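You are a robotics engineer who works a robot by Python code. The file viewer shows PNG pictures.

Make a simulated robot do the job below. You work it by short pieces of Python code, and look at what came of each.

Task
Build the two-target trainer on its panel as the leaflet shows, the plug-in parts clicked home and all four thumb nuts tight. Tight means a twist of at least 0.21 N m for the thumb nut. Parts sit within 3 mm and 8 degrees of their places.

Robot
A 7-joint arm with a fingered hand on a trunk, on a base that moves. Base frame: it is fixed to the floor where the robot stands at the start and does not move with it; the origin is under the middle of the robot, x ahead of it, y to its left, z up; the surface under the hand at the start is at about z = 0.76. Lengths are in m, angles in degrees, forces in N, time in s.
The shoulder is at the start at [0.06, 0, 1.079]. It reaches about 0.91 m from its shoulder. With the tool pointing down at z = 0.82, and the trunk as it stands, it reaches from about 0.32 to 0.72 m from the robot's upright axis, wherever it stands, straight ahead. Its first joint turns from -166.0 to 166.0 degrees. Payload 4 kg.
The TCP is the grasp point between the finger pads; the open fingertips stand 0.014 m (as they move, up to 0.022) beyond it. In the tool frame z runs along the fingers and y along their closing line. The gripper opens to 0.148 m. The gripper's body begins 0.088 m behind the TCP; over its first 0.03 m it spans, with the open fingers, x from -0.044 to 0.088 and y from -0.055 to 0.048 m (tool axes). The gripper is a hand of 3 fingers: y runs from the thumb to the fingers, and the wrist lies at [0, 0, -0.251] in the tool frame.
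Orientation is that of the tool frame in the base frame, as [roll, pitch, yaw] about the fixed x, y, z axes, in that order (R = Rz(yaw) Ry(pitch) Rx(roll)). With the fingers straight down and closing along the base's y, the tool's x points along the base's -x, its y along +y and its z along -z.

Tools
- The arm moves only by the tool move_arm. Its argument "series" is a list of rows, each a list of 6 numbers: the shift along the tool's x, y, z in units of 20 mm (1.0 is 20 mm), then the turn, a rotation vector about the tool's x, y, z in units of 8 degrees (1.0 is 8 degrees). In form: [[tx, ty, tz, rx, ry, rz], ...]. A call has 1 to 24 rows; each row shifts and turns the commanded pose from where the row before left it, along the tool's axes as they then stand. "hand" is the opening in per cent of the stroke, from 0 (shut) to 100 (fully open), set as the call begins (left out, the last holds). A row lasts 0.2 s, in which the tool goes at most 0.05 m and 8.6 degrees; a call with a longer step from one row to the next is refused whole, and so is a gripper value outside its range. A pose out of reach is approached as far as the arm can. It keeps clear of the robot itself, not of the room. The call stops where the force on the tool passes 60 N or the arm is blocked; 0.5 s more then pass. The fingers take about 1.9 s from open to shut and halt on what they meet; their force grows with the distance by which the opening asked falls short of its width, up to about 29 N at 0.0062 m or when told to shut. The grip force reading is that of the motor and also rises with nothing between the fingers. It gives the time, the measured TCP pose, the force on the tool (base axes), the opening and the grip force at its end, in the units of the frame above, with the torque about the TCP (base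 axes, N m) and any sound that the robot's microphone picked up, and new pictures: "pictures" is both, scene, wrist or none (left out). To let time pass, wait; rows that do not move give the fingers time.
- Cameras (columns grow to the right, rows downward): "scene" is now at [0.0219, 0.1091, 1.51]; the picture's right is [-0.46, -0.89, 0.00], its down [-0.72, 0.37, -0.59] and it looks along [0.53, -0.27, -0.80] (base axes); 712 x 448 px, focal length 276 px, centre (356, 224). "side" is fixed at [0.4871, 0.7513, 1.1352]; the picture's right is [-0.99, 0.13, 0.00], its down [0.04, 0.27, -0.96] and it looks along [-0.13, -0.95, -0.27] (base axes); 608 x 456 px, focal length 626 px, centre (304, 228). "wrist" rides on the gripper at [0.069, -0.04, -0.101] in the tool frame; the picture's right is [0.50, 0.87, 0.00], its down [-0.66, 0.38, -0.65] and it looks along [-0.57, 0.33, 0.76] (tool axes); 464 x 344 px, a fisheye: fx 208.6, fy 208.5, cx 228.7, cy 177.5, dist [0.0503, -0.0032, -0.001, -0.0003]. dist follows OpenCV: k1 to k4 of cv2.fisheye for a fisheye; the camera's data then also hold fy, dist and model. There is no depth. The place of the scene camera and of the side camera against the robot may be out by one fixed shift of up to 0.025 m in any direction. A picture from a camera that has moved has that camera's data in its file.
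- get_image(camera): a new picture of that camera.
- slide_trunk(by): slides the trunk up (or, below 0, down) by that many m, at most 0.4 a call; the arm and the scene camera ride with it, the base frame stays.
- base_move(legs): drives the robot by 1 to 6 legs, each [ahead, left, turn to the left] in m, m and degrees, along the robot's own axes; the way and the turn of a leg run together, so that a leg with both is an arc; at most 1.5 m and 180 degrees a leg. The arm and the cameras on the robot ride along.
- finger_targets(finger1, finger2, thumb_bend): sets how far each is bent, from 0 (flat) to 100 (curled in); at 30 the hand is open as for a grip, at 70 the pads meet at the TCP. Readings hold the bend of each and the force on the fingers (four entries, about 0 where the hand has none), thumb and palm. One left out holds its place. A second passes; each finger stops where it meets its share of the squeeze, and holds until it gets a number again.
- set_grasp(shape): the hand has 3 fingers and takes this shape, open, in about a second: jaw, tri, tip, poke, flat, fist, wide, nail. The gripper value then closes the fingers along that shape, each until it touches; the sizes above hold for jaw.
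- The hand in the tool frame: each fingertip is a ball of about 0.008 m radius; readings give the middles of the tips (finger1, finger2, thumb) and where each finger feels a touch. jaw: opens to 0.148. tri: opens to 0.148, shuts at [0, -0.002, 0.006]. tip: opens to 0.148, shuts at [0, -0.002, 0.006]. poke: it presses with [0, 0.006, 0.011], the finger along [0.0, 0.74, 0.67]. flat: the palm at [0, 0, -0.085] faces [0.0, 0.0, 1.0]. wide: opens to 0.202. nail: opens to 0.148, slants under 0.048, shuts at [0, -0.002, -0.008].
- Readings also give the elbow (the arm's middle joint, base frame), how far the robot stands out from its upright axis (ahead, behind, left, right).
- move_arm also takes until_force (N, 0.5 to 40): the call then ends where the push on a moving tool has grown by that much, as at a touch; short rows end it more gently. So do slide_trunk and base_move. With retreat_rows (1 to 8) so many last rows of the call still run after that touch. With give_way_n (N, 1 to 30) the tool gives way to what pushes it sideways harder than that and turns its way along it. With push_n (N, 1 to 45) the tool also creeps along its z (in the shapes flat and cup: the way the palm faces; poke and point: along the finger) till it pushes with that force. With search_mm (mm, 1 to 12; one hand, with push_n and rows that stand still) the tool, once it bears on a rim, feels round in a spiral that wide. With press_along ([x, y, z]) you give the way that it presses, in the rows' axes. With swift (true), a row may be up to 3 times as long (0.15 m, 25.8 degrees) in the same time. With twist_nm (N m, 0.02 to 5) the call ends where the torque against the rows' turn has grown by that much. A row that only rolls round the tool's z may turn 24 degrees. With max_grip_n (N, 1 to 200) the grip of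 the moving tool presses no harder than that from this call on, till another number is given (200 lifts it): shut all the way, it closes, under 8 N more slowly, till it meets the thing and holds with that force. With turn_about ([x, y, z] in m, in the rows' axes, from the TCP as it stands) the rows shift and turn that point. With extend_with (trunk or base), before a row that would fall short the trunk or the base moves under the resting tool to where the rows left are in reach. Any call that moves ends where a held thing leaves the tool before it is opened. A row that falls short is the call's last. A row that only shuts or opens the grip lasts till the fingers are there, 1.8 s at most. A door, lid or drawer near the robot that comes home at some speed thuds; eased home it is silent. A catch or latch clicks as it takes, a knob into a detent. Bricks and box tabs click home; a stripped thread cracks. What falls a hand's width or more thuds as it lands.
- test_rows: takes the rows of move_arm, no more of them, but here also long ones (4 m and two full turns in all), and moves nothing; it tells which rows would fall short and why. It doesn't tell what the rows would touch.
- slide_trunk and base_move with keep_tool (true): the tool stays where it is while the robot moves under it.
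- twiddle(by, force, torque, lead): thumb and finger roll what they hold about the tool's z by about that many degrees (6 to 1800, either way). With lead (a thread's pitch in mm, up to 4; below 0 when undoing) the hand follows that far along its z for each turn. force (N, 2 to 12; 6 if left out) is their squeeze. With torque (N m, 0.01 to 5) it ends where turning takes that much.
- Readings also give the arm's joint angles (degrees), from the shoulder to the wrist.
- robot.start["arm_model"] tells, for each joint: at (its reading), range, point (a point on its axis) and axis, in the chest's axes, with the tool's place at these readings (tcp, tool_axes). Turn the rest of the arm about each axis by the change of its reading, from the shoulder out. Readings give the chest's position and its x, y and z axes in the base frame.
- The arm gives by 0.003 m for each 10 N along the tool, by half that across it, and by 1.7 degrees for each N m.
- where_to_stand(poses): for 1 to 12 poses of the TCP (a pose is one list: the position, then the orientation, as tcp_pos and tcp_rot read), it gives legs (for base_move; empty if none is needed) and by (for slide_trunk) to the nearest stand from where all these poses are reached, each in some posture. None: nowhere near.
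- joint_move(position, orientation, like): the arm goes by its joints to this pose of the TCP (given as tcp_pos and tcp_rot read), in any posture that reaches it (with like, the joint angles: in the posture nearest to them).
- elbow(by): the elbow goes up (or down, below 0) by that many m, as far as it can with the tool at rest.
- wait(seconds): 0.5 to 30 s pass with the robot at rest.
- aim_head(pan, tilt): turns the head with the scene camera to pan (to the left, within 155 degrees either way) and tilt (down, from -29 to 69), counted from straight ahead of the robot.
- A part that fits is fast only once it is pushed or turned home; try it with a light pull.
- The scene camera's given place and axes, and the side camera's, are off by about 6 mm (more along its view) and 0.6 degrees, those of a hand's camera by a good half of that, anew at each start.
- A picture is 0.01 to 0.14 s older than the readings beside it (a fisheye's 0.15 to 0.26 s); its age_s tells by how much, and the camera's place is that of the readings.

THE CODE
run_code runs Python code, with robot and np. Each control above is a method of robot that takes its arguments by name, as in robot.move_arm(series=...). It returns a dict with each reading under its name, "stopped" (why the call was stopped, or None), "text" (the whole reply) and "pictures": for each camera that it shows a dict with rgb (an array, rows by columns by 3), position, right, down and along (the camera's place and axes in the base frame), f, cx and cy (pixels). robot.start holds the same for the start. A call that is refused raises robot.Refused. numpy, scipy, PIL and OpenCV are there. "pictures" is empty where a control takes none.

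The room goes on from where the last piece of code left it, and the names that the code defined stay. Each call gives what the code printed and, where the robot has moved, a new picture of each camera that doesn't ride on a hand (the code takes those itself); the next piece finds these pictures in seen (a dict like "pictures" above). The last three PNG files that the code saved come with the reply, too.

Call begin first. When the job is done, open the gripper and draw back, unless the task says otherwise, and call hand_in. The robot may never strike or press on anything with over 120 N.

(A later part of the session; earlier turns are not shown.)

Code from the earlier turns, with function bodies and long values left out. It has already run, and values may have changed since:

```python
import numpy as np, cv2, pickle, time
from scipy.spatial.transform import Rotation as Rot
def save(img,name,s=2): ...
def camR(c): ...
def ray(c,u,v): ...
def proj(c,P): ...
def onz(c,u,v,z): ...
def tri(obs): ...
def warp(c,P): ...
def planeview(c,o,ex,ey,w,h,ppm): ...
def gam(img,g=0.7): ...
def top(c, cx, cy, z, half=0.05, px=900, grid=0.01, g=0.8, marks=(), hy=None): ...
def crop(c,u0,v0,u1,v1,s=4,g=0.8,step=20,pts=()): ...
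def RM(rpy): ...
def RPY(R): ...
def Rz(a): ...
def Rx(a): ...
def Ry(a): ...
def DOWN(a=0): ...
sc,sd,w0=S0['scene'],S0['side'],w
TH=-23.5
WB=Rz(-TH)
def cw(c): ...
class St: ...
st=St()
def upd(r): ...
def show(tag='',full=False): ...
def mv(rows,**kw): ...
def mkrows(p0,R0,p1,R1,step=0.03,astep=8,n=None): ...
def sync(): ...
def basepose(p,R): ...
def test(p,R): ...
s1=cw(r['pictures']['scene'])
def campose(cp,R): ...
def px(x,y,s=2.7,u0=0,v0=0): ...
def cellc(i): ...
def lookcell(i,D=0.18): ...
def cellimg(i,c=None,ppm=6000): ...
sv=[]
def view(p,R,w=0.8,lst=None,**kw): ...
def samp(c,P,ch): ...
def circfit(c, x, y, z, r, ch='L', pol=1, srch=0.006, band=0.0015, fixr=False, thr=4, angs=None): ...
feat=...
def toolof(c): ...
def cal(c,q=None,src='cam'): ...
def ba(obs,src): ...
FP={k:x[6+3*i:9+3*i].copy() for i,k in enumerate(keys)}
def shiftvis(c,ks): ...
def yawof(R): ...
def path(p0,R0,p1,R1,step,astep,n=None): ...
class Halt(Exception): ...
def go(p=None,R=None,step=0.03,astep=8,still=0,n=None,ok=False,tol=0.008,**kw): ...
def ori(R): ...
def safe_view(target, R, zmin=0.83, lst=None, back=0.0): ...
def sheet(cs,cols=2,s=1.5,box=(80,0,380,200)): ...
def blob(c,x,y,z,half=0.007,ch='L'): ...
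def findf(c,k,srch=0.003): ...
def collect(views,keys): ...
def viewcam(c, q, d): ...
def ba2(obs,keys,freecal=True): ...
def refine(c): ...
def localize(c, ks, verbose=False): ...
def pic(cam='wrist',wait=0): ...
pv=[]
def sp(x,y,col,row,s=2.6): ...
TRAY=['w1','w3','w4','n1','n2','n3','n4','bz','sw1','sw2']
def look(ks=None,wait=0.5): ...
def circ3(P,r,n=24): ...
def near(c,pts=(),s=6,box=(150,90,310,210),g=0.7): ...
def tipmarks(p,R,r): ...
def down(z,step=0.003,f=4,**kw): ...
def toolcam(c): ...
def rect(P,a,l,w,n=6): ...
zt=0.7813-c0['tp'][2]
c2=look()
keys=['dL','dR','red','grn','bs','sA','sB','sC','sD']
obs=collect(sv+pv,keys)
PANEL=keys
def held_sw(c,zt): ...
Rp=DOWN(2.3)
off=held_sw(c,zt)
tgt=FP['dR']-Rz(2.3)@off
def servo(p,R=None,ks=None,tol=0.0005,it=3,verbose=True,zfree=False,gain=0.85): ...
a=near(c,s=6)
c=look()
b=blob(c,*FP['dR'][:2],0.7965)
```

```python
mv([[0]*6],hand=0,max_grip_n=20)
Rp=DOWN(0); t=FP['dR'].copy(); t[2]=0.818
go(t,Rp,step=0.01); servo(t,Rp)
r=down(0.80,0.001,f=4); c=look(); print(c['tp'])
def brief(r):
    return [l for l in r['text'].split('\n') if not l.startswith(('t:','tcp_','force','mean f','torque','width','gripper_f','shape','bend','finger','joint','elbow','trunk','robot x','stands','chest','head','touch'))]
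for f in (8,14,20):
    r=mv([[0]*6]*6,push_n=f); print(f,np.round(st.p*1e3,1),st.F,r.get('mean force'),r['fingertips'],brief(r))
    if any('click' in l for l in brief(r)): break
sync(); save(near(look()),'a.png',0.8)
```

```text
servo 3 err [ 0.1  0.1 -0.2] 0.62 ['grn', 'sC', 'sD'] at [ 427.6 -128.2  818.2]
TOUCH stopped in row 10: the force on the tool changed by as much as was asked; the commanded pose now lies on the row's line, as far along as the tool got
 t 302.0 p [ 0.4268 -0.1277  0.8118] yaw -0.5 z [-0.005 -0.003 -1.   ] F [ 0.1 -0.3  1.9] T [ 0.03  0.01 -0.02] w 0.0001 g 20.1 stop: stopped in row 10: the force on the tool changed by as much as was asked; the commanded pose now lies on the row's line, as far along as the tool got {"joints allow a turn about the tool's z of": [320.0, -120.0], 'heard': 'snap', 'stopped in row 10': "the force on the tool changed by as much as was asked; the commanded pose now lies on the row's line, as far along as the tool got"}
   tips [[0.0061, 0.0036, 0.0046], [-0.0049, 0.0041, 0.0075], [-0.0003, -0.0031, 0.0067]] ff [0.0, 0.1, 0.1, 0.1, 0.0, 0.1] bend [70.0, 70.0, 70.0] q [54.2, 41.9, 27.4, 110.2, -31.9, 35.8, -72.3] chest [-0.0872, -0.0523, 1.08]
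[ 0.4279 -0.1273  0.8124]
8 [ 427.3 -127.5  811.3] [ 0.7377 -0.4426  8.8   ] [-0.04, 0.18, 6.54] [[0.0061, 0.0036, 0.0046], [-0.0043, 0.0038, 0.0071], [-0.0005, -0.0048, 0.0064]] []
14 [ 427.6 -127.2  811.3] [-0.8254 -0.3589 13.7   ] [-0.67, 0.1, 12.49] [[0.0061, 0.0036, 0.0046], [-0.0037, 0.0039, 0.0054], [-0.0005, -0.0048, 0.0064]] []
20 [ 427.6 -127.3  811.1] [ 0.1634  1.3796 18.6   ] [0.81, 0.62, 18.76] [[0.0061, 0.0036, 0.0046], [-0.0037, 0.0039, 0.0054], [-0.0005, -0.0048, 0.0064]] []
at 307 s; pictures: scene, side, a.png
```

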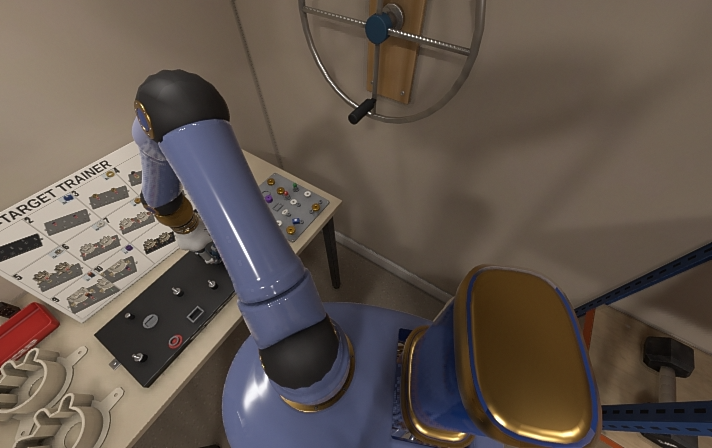

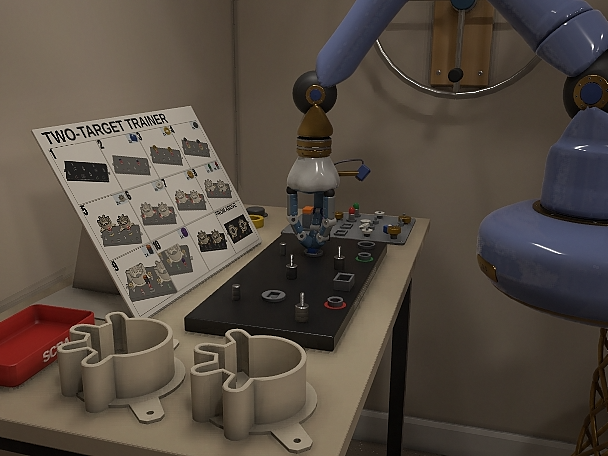

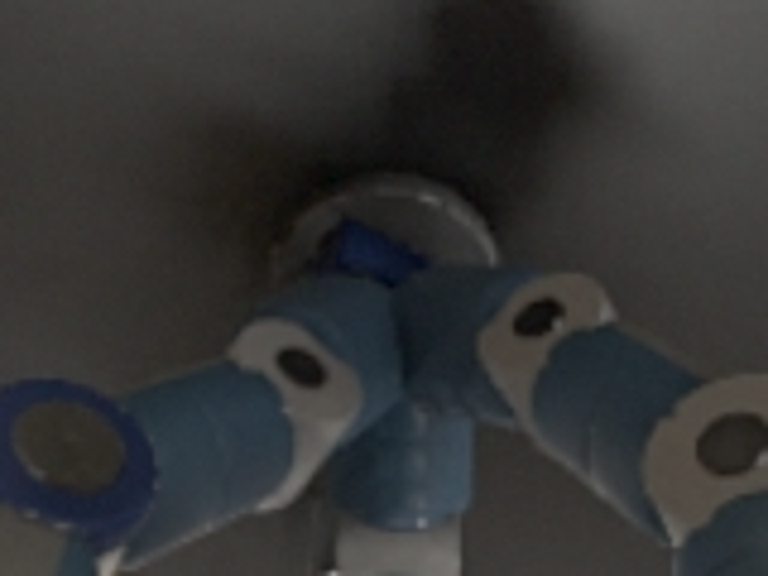

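```python
st.heard=[]
_upd=upd
def upd(r):
    _upd(r)
    if r.get('heard'): print('HEARD',r['heard'],'at t',r['t']); st.heard.append((r['t'],r['heard']))
    return r
def show(tag='',full=False):
    r=st.r
    print(tag,'t',r['t'],'p',np.round(st.p*1e3,1),ori(st.R),'F',np.round(st.F,1),'mF',r.get('mean force'),'T',np.round(st.T,2),'w',r['width'],'g',r['gripper_force'],brief(r))
    if full: print('   tips',r['fingertips'],'touch',r.get('touch'),'ff',r['finger forces'],'q',r['joint angles'])
def down(z,step=0.003,f=4,**kw):
    r=go([st.cp[0],st.cp[1],z],step=step,until_force=f,ok=True,**kw)
    if r['stopped']: show('TOUCH',True)
    return r
def up(z,step=0.02,**kw): return go([st.cp[0],st.cp[1],z],step=step,**kw)
up(0.86); mv([[0]*6],hand=19); c=look(); print(blob(c,*FP['dR'][:2],0.7965))
upd(robot.elbow(by=0.06)); sync()
a2=-225.8; Rg=DOWN(a2); g2=FP['sw2']-Rg[:,1]*0.003; g2[2]=0.7842
go([g2[0],g2[1],0.86],Rg); go([g2[0],g2[1],0.815],step=0.01)
c=servo([g2[0],g2[1],0.815],Rg); show(full=True)
b=blob(c,*FP['sw2']); print(b['P'])
save(np.hstack([near(c,box=(140,60,320,220),s=4),top(c,*FP['sw2'][:2],0.7788,0.04,640,0.01,marks=tipmarks(g2,Rg,0.022))]),'a.png',1)
```

```text
{'P': array([ 0.4279, -0.1278,  0.7965]), 'r': np.float64(0.007051241025521677), 'inl': 1.0, 'uv': array([229.6379, 130.7593])}
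servo 1 err [ 0.1  0.1 -0.3] 0.25 ['bs', 'sD', 'w1', 'w3', 'w4', 'n3', 'sw2'] at [ 328.9 -360.9  815.3]
 t 320.2 p [ 330.5 -361.1  815.1] yaw -225.6 z [ 0.002 -0.002 -1.   ] F [-0.3  0.4  0.1] mF [0.42, -0.12, 0.38] T [-0.02 -0.01  0.  ] w 0.027 g 0.1 []
   tips [[0.0187, 0.01, 0.0056], [-0.019, 0.0108, 0.0065], [0.0003, -0.0218, 0.0058]] touch None ff [0.1, 0.0, 0.1, 0.0, 0.1, 0.0] q [42.0, 43.4, -30.3, 107.6, 34.2, 38.1, 65.9]
[ 0.327  -0.3629  0.7813]
at 320 s; pictures: scene, side, a.png
```

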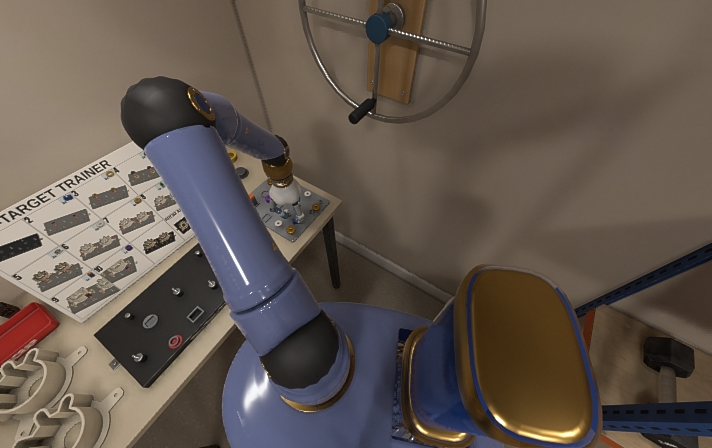

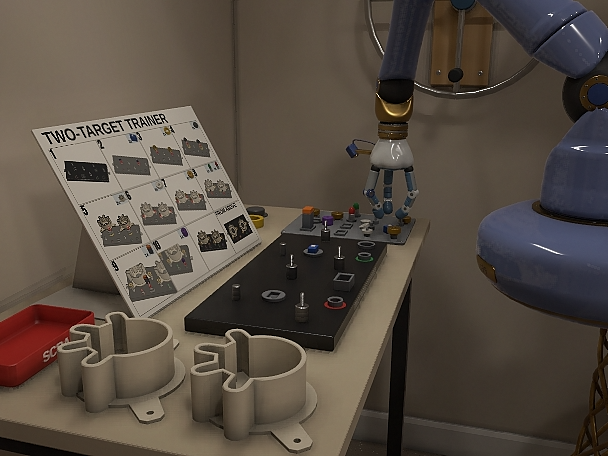

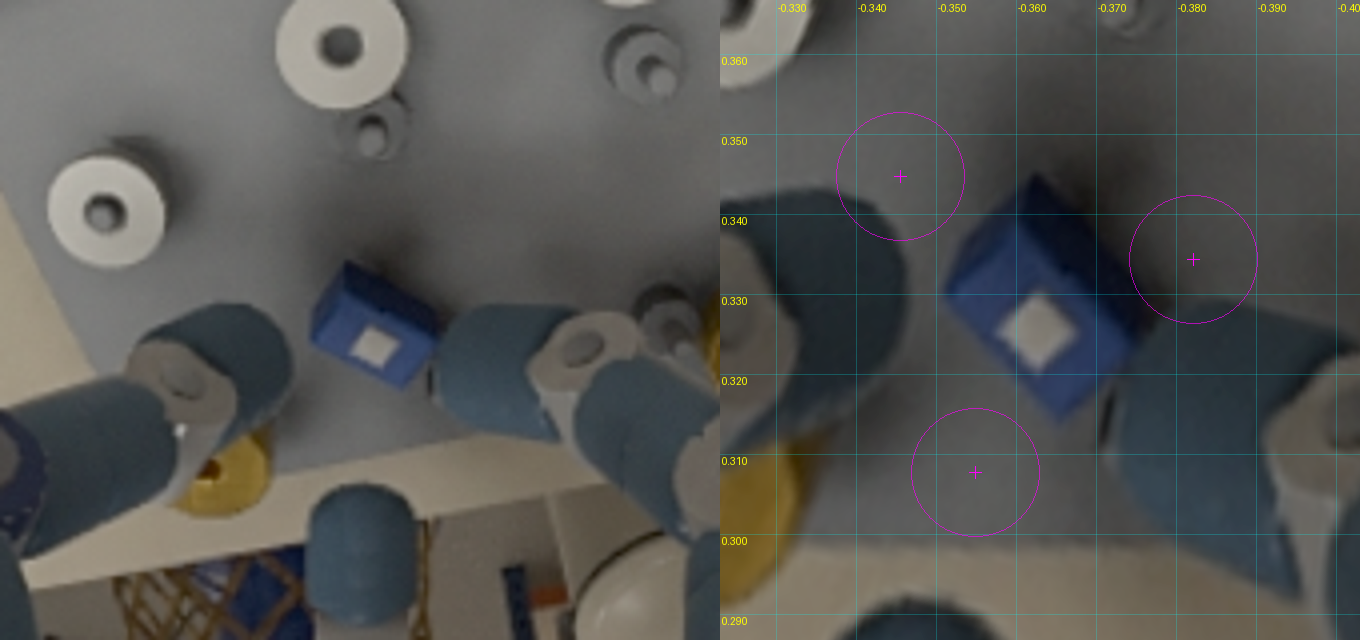

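```python
TRAY.remove('sw2')
r=down(0.790,0.004); servo([g2[0],g2[1],0.790],Rg,it=2)
r=down(g2[2],0.002); c=look(); print(c['tp']-g2)
assert not r['stopped']
if abs(c['tp'][2]-g2[2])>0.0006: c=servo(g2,Rg,it=1)
r=mv([[0]*6]*3,hand=0,max_grip_n=7); show(full=True)
c0=look(); print(c0['tp']-g2); zt=0.7813-c0['tp'][2]; print(held_sw(c0,zt))
up(0.80,0.004); up(0.86); c1=look(); show(full=True); print(held_sw(c1,zt))
save(np.hstack([top(toolcam(c0),0,0,zt-0.0025,0.02,700,0.005),top(toolcam(c1),0,0,zt-0.0025,0.02,700,0.005)]),'a.png',1)
```

```text
servo 2 err [-0.  -0.7 -0.3] 0.28 ['bs', 'w1', 'w3', 'w4', 'n1'] at [ 329.1 -360.2  790.3]
[-0.     -0.0006  0.0001]
 t 327.5 p [ 329.8 -362.8  784.5] yaw -225.6 z [ 0.002 -0.002 -1.   ] F [1.3 1.6 0.2] mF [0.61, 0.35, 0.3] T [-0.01 -0.01 -0.03] w 0.0124 g 4.8 []
   tips [[0.0127, 0.007, 0.0057], [-0.0132, 0.007, 0.0068], [0.0001, -0.0136, 0.0056]] touch [[0.0069, 0.0072, 0.0056], [-0.0072, 0.0061, 0.0063], [-0.0013, -0.0078, 0.006]] ff [4.6, 4.8, 0.0, 0.1, 6.5, 0.0] q [44.1, 47.2, -27.6, 107.0, 36.7, 34.7, 63.9]
[ 0.0003 -0.0003 -0.0001]
[-0.0001  0.0034 -0.0028]
 t 330.8 p [ 330.1 -359.1  860.7] yaw -225.6 z [ 0.002 -0.002 -1.   ] F [ 0.1 -0.3 -0.5] mF [-0.26, -0.03, -0.24] T [-0.01  0.01 -0.02] w 0.0111 g 5.1 []
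   tips [[0.013, 0.0087, 0.006], [-0.0132, 0.007, 0.0068], [0.0001, -0.0136, 0.0056]] touch [[0.0067, 0.0074, 0.0062], [-0.007, 0.0066, 0.0058], [0.0, -0.0071, 0.0052]] ff [4.5, 4.7, 0.1, 0.0, 4.1, 0.0] q [38.9, 38.3, -34.3, 107.6, 30.6, 43.3, 68.7]
[-0.0004  0.0044 -0.0028]
at 331 s; pictures: scene, side, a.png
```

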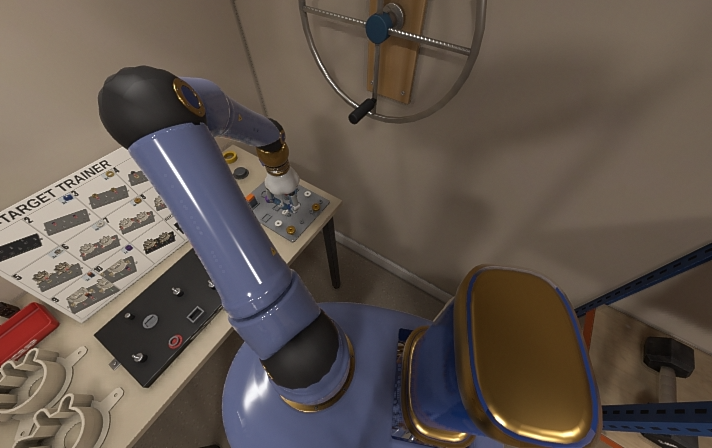

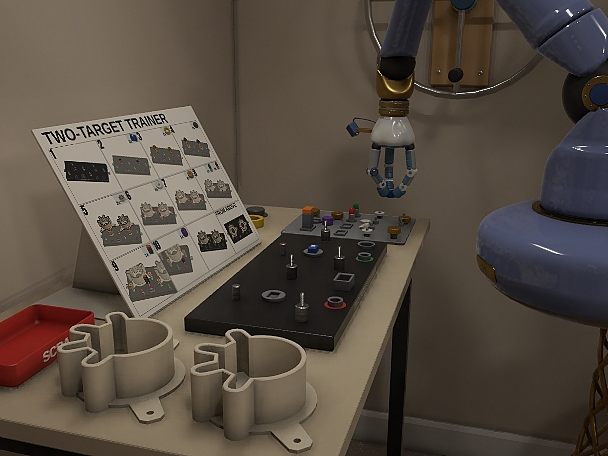

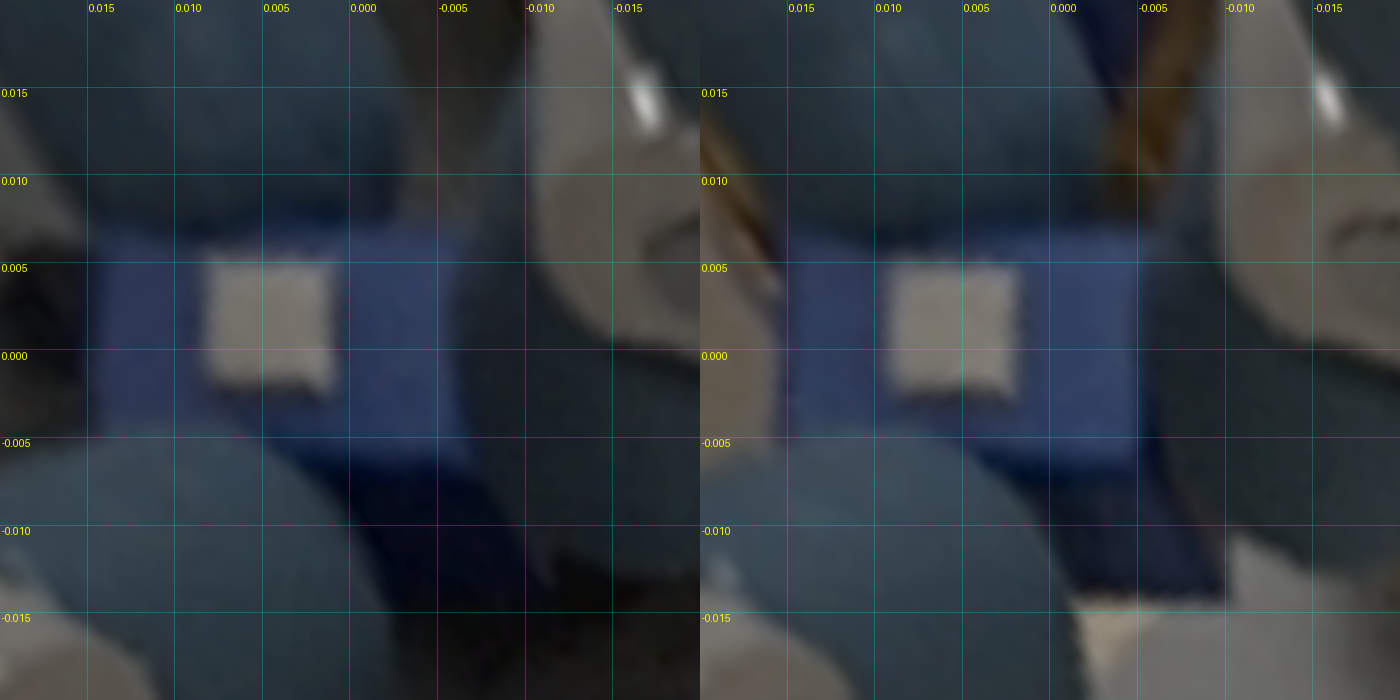

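```python
ap=-179.7; Rp=DOWN(ap)
go([FP['dL'][0],FP['dL'][1],0.865],Rp); up(0.83)
c=look(); off=held_sw(c,zt); tgt=FP['dL']-Rz(ap)@off; tgt[2]=0.812
go(tgt,Rp,step=0.005); c=look(); off=held_sw(c,zt); print(off)
tgt=FP['dL']-Rz(ap)@off; tgt[2]=0.807
c=servo(tgt,Rp,tol=0.0004); print(held_sw(c,zt)); a=near(c,pts=rect(FP['dL'],-0.2,0.0245,0.0165),s=6,box=(170,110,290,210))
r=go([tgt[0],tgt[1],0.797],step=0.0007,until_force=3,ok=True); show(full=True)
c=look(); print(c['tp'],c['tp']+c['tR']@DOWN(0).T@held_sw(c,zt)-FP['dL'])
save(np.hstack([a,near(c,pts=rect(FP['dL'],-0.2,0.0245,0.0165),s=6,box=(170,110,290,210))]),'a.png',1)
```

```text
[ 0.0001  0.0049 -0.0028]
servo 3 err [1.6 0.  1. ] 0.27 ['red'] at [427.  92. 806.]
[-0.0005  0.0048 -0.0028]
 t 343.3 p [429.3  92.1 802.1] yaw -179.7 z [ 0.005  0.    -1.   ] F [-0.5 -0.4  1.6] mF None T [ 0.02 -0.   -0.03] w 0.0121 g 6.6 ["stopped in row 9: the force on the tool changed by as much as was asked; the commanded pose now lies on the row's line, as far along as the tool got"]
   tips [[0.0129, 0.008, 0.0053], [-0.0125, 0.0066, 0.0062], [0.0003, -0.0116, 0.0062]] touch [[0.0068, 0.0075, 0.0055], [-0.0074, 0.0064, 0.0073], [0.0, -0.0059, 0.0055]] ff [6.4, 7.7, 0.0, 0.0, 3.9, 0.1] q [-11.0, 43.5, -19.6, 105.5, 23.7, 34.8, 89.9]
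[0.428  0.0921 0.8032] [0.     0.0002 0.0133]
at 344 s; pictures: scene, side, a.png
```

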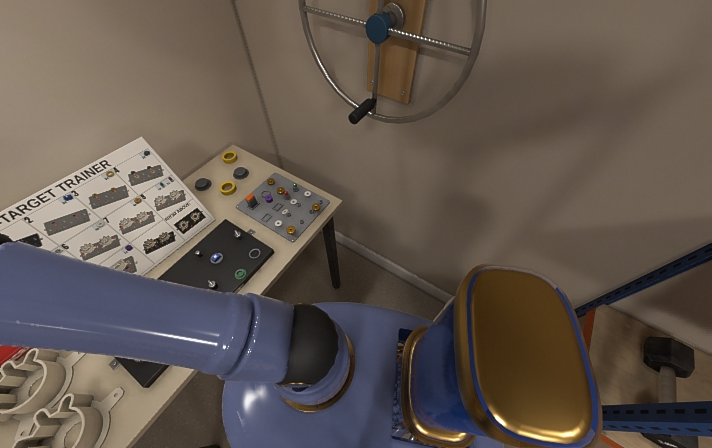

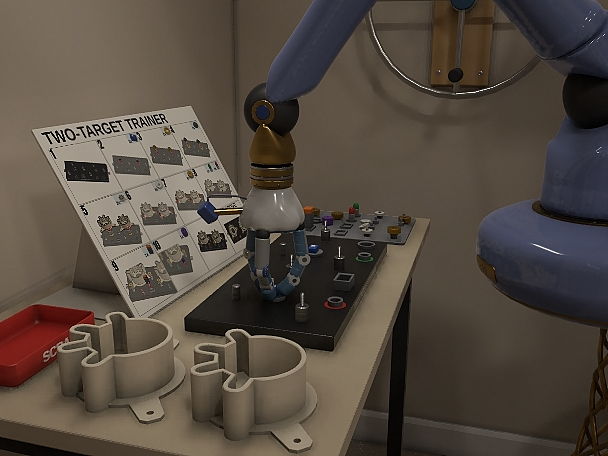

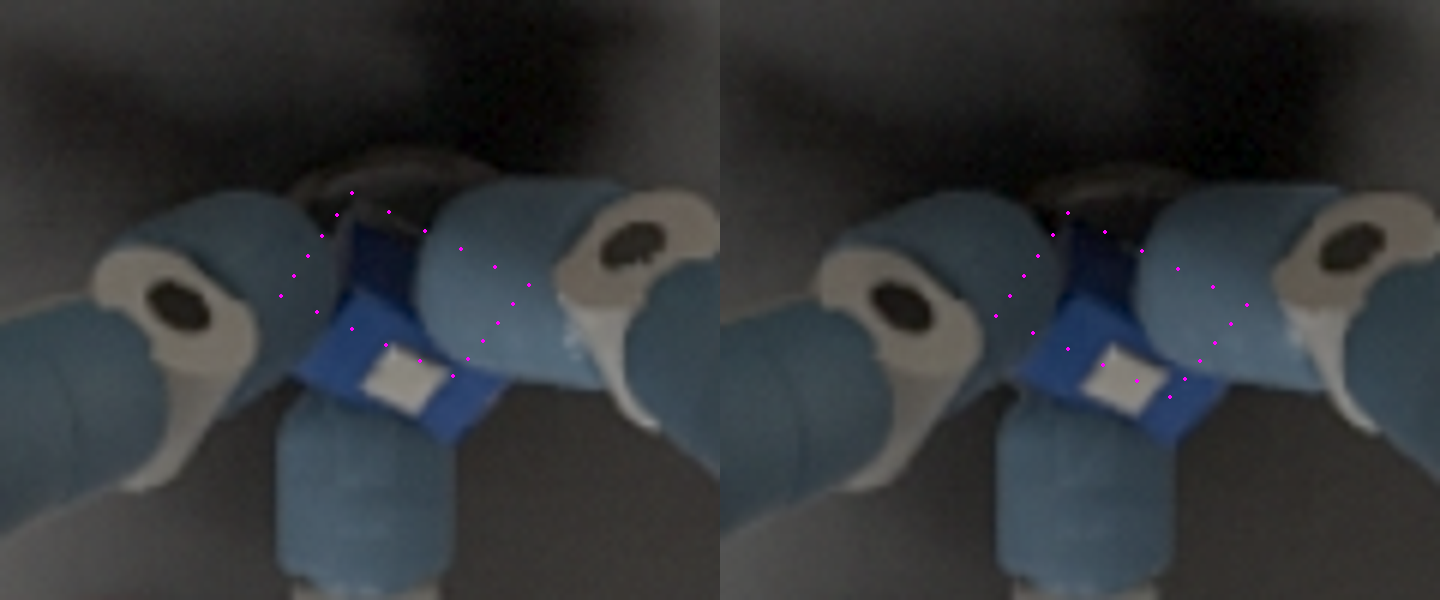

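```python
r=mv([[0]*6]*3,hand=18); show()
up(0.83,0.01); c=look(); a=near(c)
b=blob(c,*FP['dL'][:2],0.797); print(b['P'], FP['dL'])
if np.linalg.norm((b['P']-FP['dL'])[:2])<0.0012:
    mv([[0]*6],hand=0,max_grip_n=20)
    t=FP['dL'].copy(); t[2]=0.818
    go(t,Rp,step=0.01); servo(t,Rp,it=1)
    r=down(0.80,0.001,f=4)
    for f in (8,15):
        r=mv([[0]*6]*6,push_n=f); show(f)
    sync(); up(0.85); mv([[0]*6],hand=45); c=look(); print(blob(c,*FP['dL'][:2],0.7965)['P'])
save(np.hstack([a,near(c)]),'a.png',0.8)
```

```text
t 345.4 p [429.3  92.  801.7] yaw -179.7 z [ 0.005  0.    -1.   ] F [ 0.  -0.5 -0.6] mF [0.09, -0.03, 1.12] T [ 0.01 -0.01 -0.01] w 0.0254 g 0.1 []
[0.4286 0.0867 0.797 ] [0.4284 0.0871 0.7871]
servo 1 err [-0.4 -0.1  0. ] 0.3 ['sA'] at [428.8  87.1 818. ]
HEARD snap at t 352.8
TOUCH t 352.8 p [429.7  87.5 812.5] yaw -179.7 z [-0.003 -0.005 -1.   ] F [-0.9 -0.9 -0.2] mF None T [0.04 0.01 0.  ] w 0.0001 g 10.5 ['heard: snap', "stopped in row 8: the force on the tool changed by as much as was asked; the commanded pose now lies on the row's line, as far along as the tool got"]
   tips [[0.0053, 0.0035, 0.0059], [-0.0063, 0.0039, 0.0066], [0.0002, -0.0058, 0.0063]] touch None ff [0.0, 0.0, 0.0, 0.1, 0.0, 0.0] q [-11.1, 42.5, -20.4, 105.4, 23.1, 36.5, 89.9]
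8 t 354.1 p [428.7  87.2 810.5] yaw -179.7 z [-0.003 -0.004 -1.   ] F [-1.   0.1  9.3] mF [-1.38, 0.67, 7.1] T [0.02 0.04 0.03] w 0.0001 g 20.2 []
15 t 355.5 p [428.7  87.2 810.4] yaw -179.7 z [-0.002 -0.002 -1.   ] F [-1.  -0.3 13.5] mF [-1.6, 1.38, 13.39] T [0.04 0.09 0.01] w 0.0001 g 20.7 []
[0.4278 0.0867 0.7965]
at 358 s; pictures: scene, side, a.png
```

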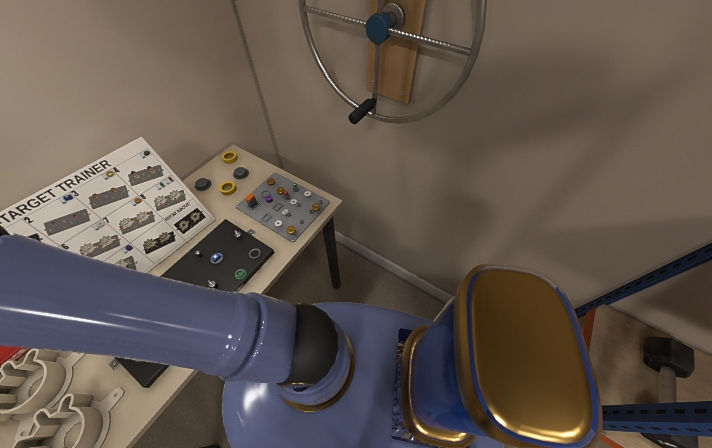

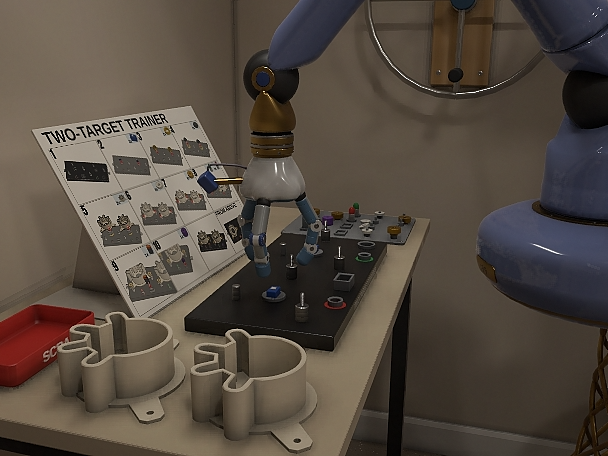

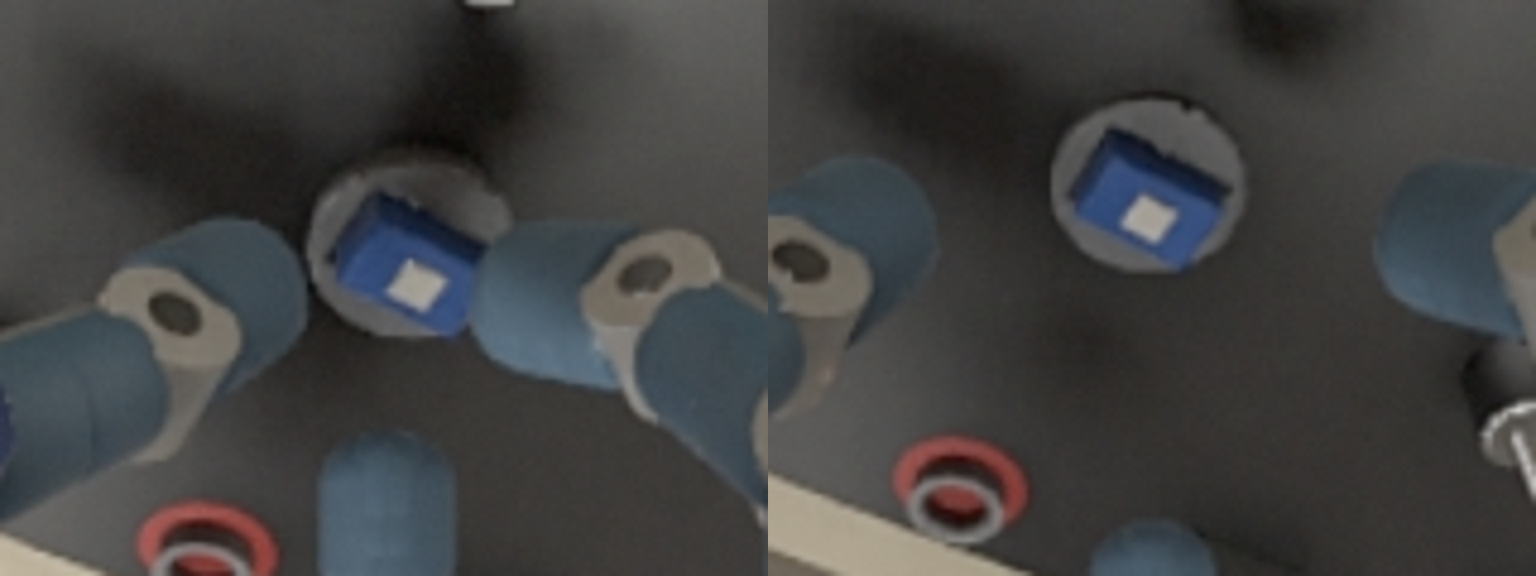

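```python
up(0.90); go([0.50,-0.38,0.92],DOWN(-45),hand=100)
rv=[]
view([0.54,-0.36,0.90],DOWN(-45),lst=rv)
view([0.60,-0.42,0.90],Ry(-20)@DOWN(-45),lst=rv)
save(np.hstack([top(rv[0],0.68,-0.39,0.777,0.12,700,0.02),top(rv[1],0.68,-0.39,0.777,0.12,700,0.02)]),'a.png',1)
go([0.30,-0.45,0.98],DOWN(-150))
cb=view([0.22,-0.50,1.0],DOWN(-210),lst=rv)
save(crop(cb,0,0,464,344,2.7),'b.png',1)
r=robot.aim_head(pan=-115,tilt=62); upd(r); s2=cw(r['pictures']['scene'])
save(top(s2,-0.1,-0.6,0.0,0.8,900,0.1),'c.png',1)
```

```text
143 err [-0.5 -3.1 -3.2] [-0.21  0.07  0.2 ] [53.6, 58.5, 2.6, 51.5, -2.7, 70.0, -73.0] [-0.086, -0.0525, 1.0787]
144 err [ 0.4 -2.3 -4.7] [-0.29  0.3   0.18] [61.9, 62.5, 9.2, 46.7, 3.6, 54.7, -82.3] [-0.086, -0.0525, 1.0787]
145 err [ 2.  -0.2 -5.8] [ 0.22 -0.01  0.2 ] [61.5, 32.3, -35.7, 88.3, 20.0, 66.1, 42.0] [-0.0861, -0.0525, 1.0787]
at 374 s; pictures: scene, side, a.png, b.png, c.png
```

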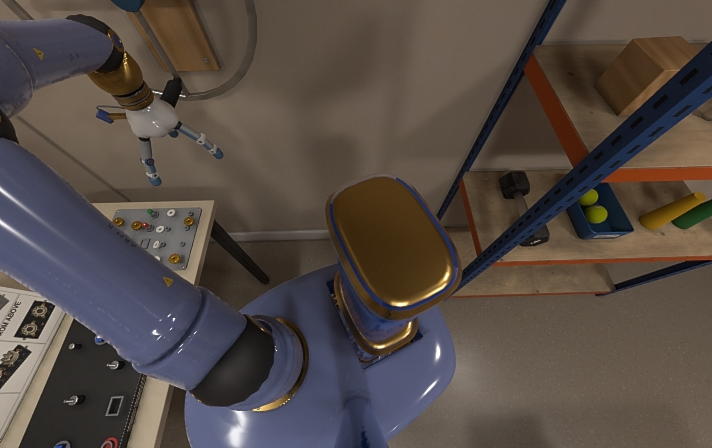

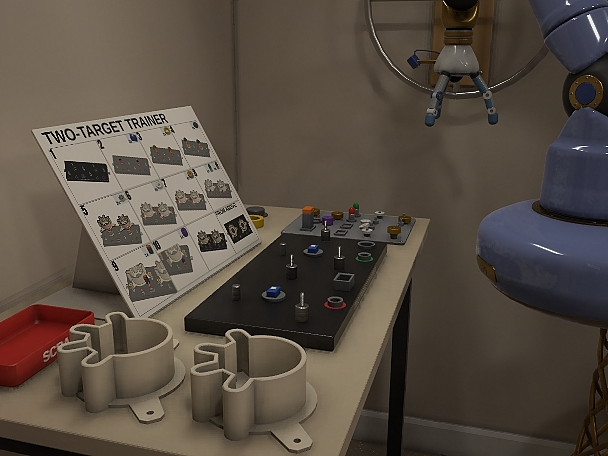

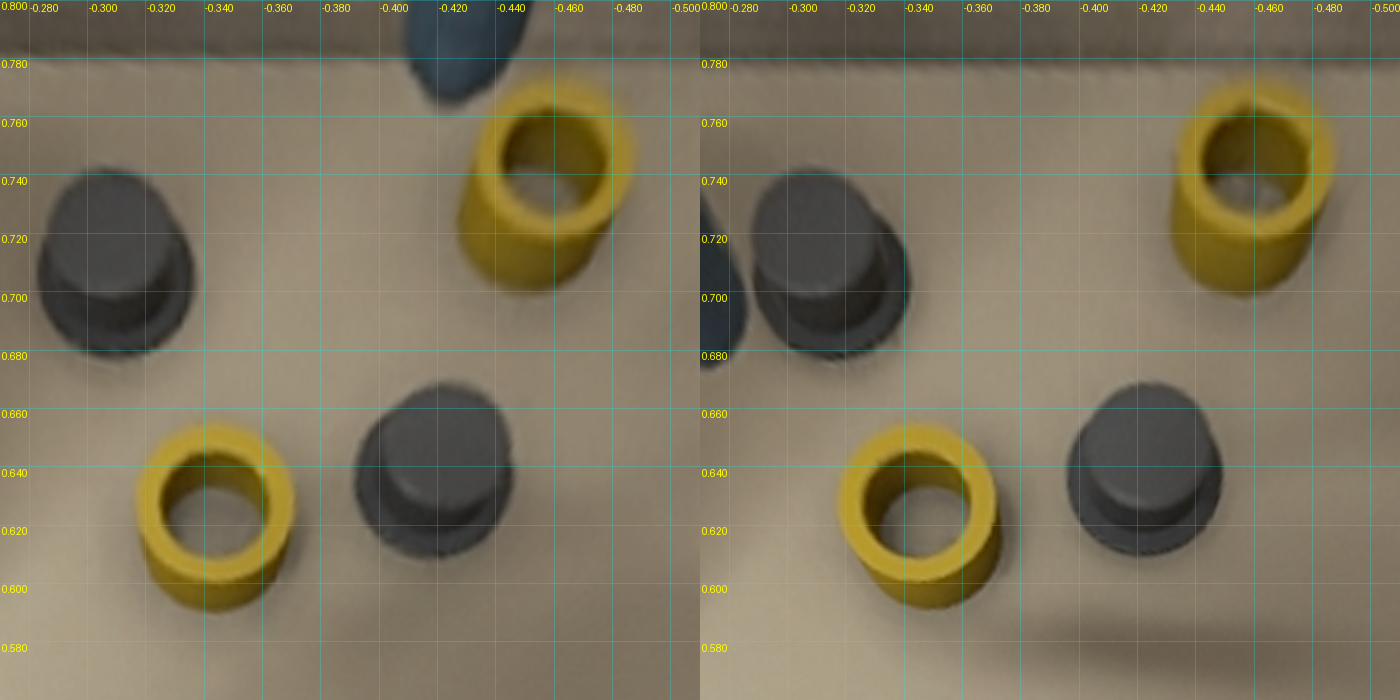

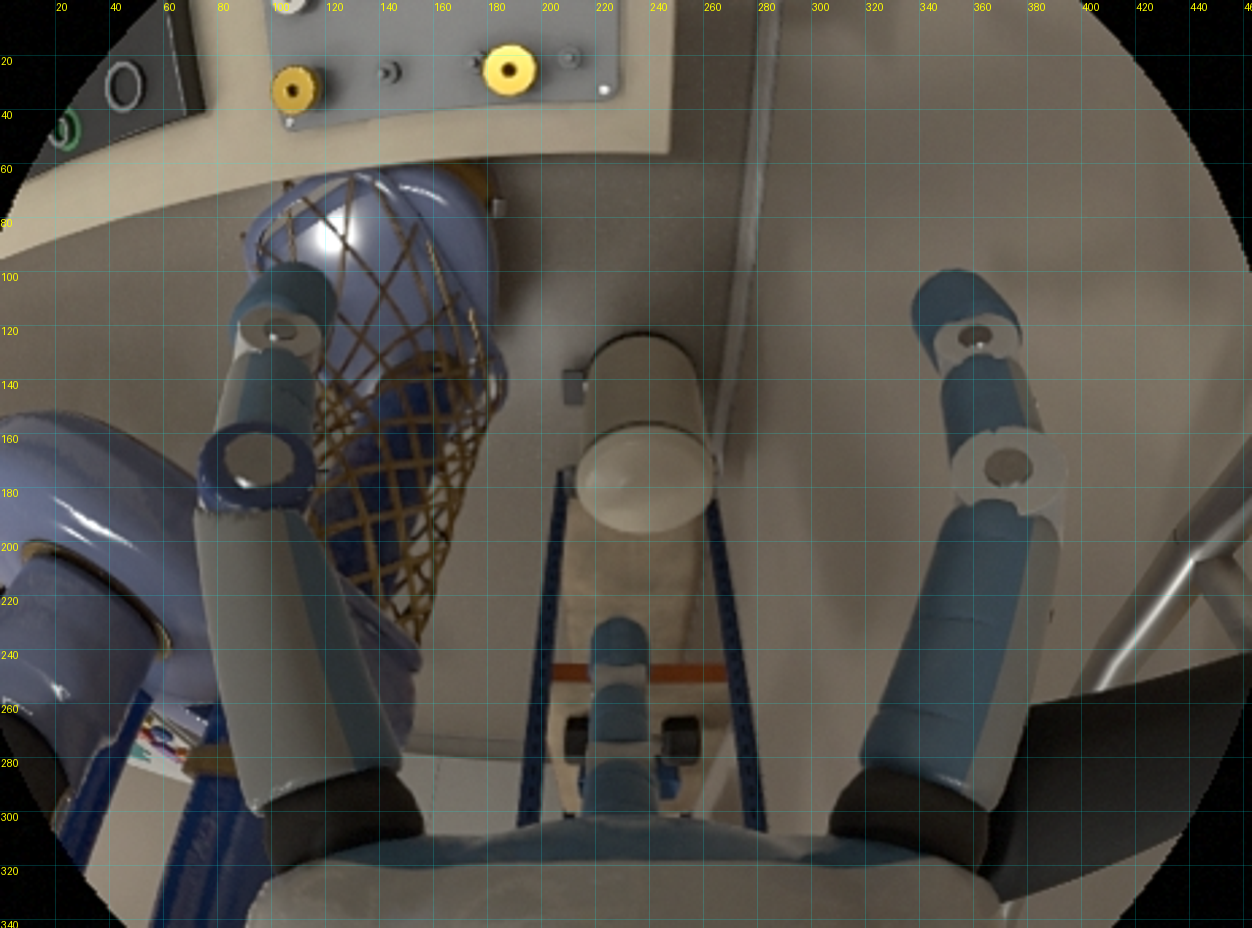

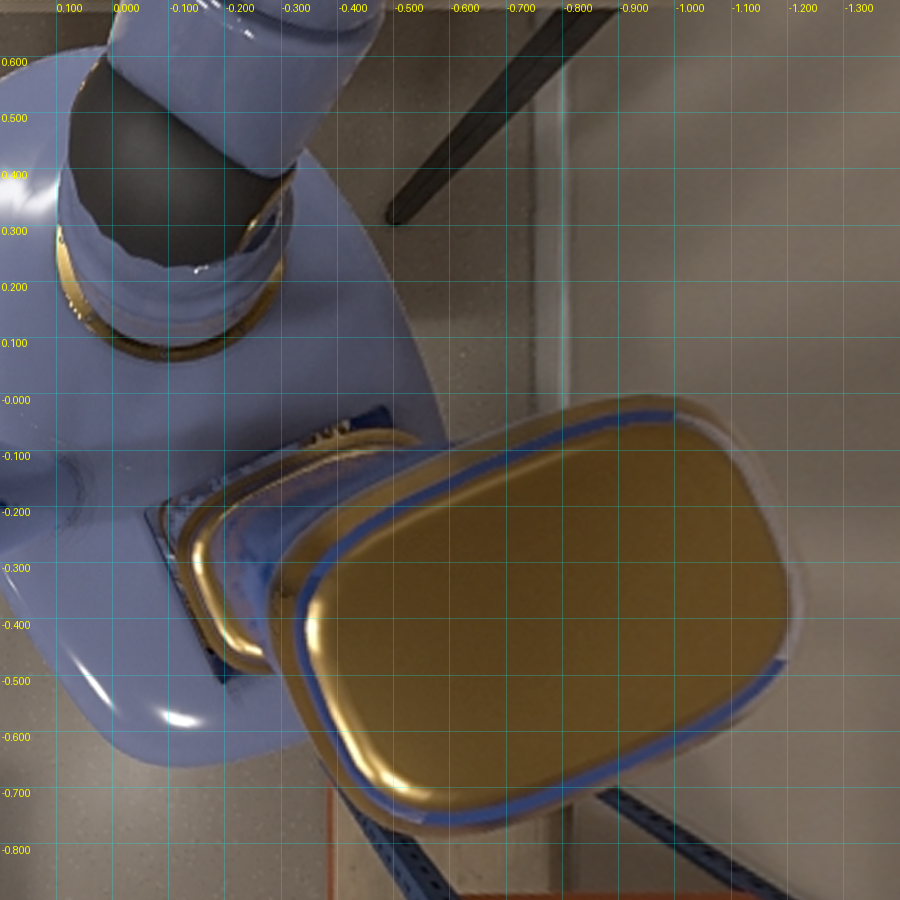

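```python
print('force',st.F)
go([0.33,-0.36,1.0],DOWN(-190))
cb2=pic(wait=0.5)
for n_,uv,z in [('bin front',(642,332),0),('pedal',(565,387),0.02),('base front',(430,165),0.1),('wheel',(500,207),0.03),('base right',(497,280),0.15),('base rear',(507,380),0.1)]:
    print(n_,onz(cb,*px(*uv),z))
sdw=cw(sd)
print('handle',tri([(s2,168,100),(sdw,456,76)]), tri([(s1,353,119),(s2,168,100)]))
print('hub',tri([(s1,379,27),(sdw,461,1)]))
save(crop(cb2,0,0,464,344,2.7),'b.png',1)
poses=[sum(basepose(p,DOWN(-45)),[]) for p in ([0.745,-0.458,0.785],[0.745,-0.458,0.83],[0.715,-0.305,0.785],[0.428,0.087,0.80])]
r=robot.where_to_stand(poses=poses); print(r['text'])
```

```text
force [ 0.7217  0.0957 -0.7   ]
bin front [-0.2325 -0.5449  0.    ]
pedal [-0.3607 -0.3758  0.02  ]
base front [ 0.1516 -0.1678  0.1   ]
wheel [ 0.05   -0.2708  0.03  ]
base right [-0.0538 -0.2792  0.15  ]
base rear [-0.2934 -0.2646  0.1   ]
handle (array([ 0.2221, -0.5873,  1.0829]), [array([3.2, 1.6]), array([-1.9, -1.9])]) (array([ 0.1985, -0.5356,  1.1156]), [array([ 3.4, -2.7]), array([-2. ,  4.6])])
hub (array([ 0.2262, -0.6782,  1.2468]), [array([1.6, 2.8]), array([-1.9, -2.1])])
legs: [[0.3, -0.225, 0.0]]
by: -0.3
at 376 s; pictures: scene, side, b.png
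```

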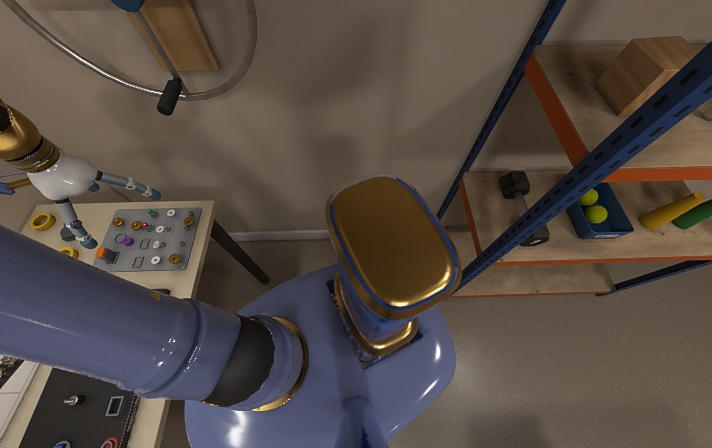

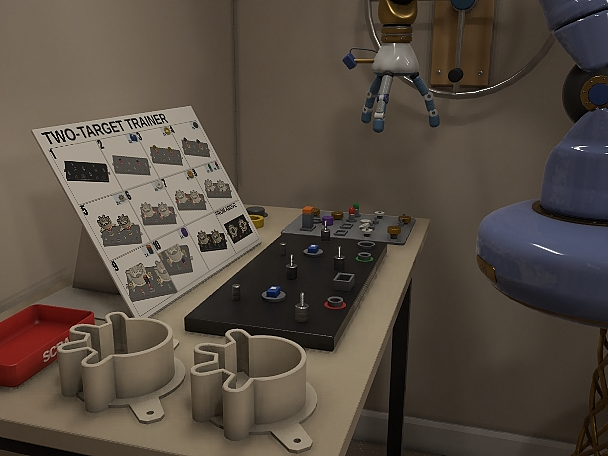

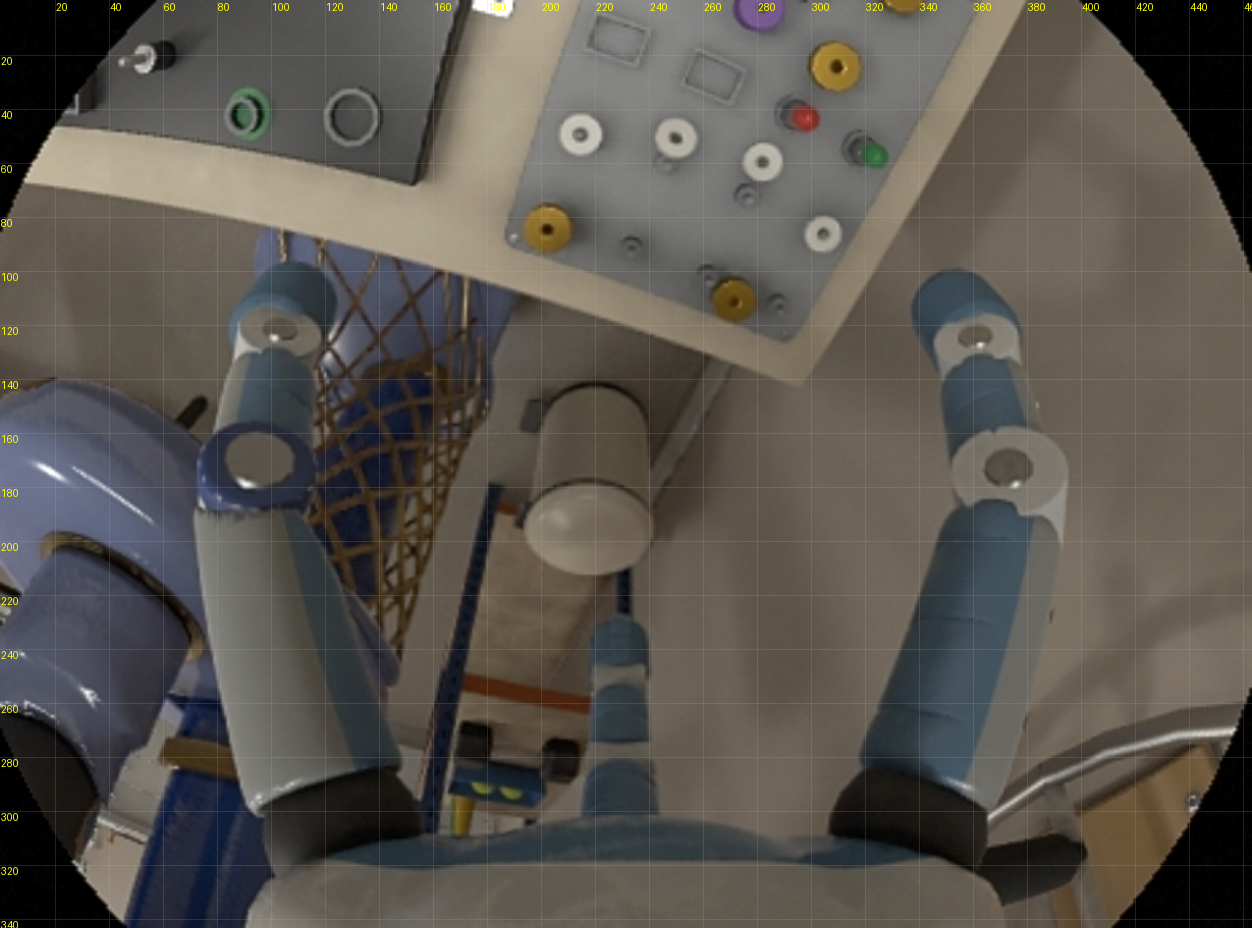

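```python
go([0.47,-0.25,0.95],DOWN(-80))
r=robot.base_move(legs=[[0,0,-23.3],[0.08,-0.16,0]],keep_tool=True); upd(r); sync(); show(full=True)
def basexy(): 
    b=st.r['robot x, y, heading']; return (WB@np.array([b[0],b[1],0]))[:2], b[2]-TH
print(basexy(),st.r['stands out'])
r=robot.aim_head(pan=-50,tilt=65); upd(r)
```

```text
t 387.3 p [ 473.4 -250.2  943.6] yaw -79.9 z [-0.003 -0.004 -1.   ] F [-0.1  0.2 -0.7] mF None T [ 0.03  0.03 -0.01] w 0.1467 g 0.0 []
   tips [[0.0702, 0.0415, 0.0046], [-0.0713, 0.0408, 0.0059], [0.0001, -0.0811, 0.0057]] touch None ff [0.0, 0.1, 0.1, 0.0, 0.0, 0.1] q [7.9, 16.7, 7.8, 116.9, -3.5, 46.7, -8.2]
(array([ 0.0225, -0.241 ]), 0.0) [0.515, 0.313, 0.322, 0.3]
at 389 s; pictures: scene, side
```

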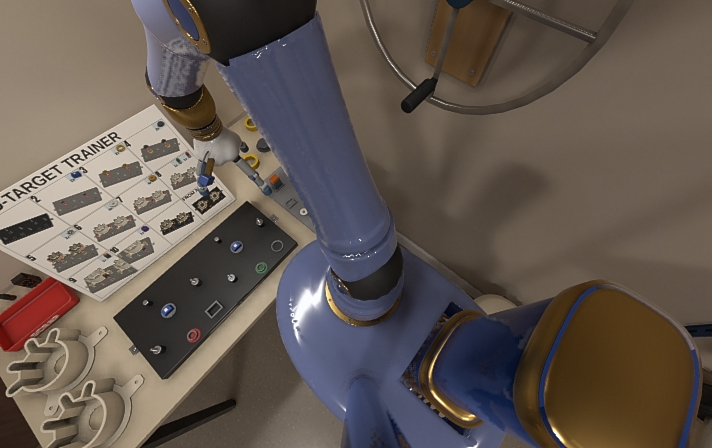

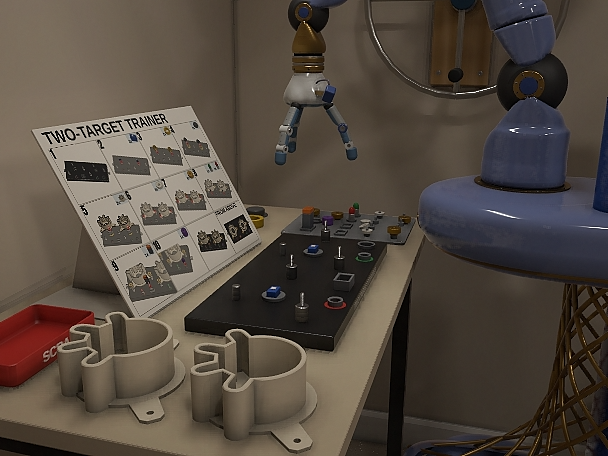

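```python
r=robot.base_move(legs=[[0.05,-0.01,0]],keep_tool=True); upd(r); sync(); show(full=True); print(basexy(),st.r['chest position'])
go([0.47,-0.30,0.88],DOWN(-90)); c=pic(wait=0.6); localize(c,PANEL+TRAY,True)
rv2=[]
view([0.63,-0.38,0.87],DOWN(-45),lst=rv2)
view([0.69,-0.42,0.85],DOWN(-45),lst=rv2)
view([0.66,-0.40,0.85],DOWN(30),lst=rv2)
feat.update({'r1':([0.627,-0.344,0.777],0.027,'Y',1),'r2':([0.745,-0.459,0.777],0.027,'Y',1),'c1':([0.721,-0.308,0.777],0.022,'L',-1),'c2':([0.647,-0.423,0.777],0.022,'L',-1)})
for k in ('r1','r2','c1','c2'): FP[k]=np.array(feat[k][0])
ims=[top(c,0.68,-0.39,0.777,0.12,500,0.02) for c in rv2]
save(np.hstack(ims),'a.png',1)
save(sheet(rv2[:2],2,2.6),'b.png',1)
```

```text
t 390.9 p [ 472.5 -248.5  943.3] yaw -79.9 z [-0.003 -0.004 -1.   ] F [ 0.1 -0.6  0.1] mF None T [0.01 0.   0.02] w 0.1467 g 0.0 []
   tips [[0.0702, 0.0415, 0.0046], [-0.0713, 0.0408, 0.0059], [0.0001, -0.0811, 0.0057]] touch None ff [0.0, 0.0, 0.1, 0.0, 0.1, 0.0] q [7.3, 9.6, 8.5, 127.0, -2.4, 43.6, -7.4]
(array([ 0.0753, -0.2485]), 0.10000000000000142) [-0.0334, -0.2595, 1.0785]
['w1', 'n1', 'bz'] [-0.2 -0.1  0.2] [-0.06  0.01 -0.01  0.02  0.06 -0.03]
148 err [ 0.5 -0.4  0. ] [-0.28 -0.14  0.1 ] [23.4, 41.5, 12.7, 90.9, -11.6, 48.8, -51.1] [-0.0337, -0.2594, 1.0785]
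149 err [ 0.3  1.6 -0.1] [-0.35 -0.07  0.1 ] [23.5, 54.0, 12.1, 70.2, -12.1, 56.9, -54.7] [-0.0336, -0.2594, 1.0785]
150 err [0.9 0.4 0.9] [ 0.05 -0.09  0.1 ] [33.6, 51.4, 28.5, 81.2, -27.2, 54.2, -118.3] [-0.0337, -0.2594, 1.0785]
at 400 s; pictures: scene, side, a.png, b.png
```

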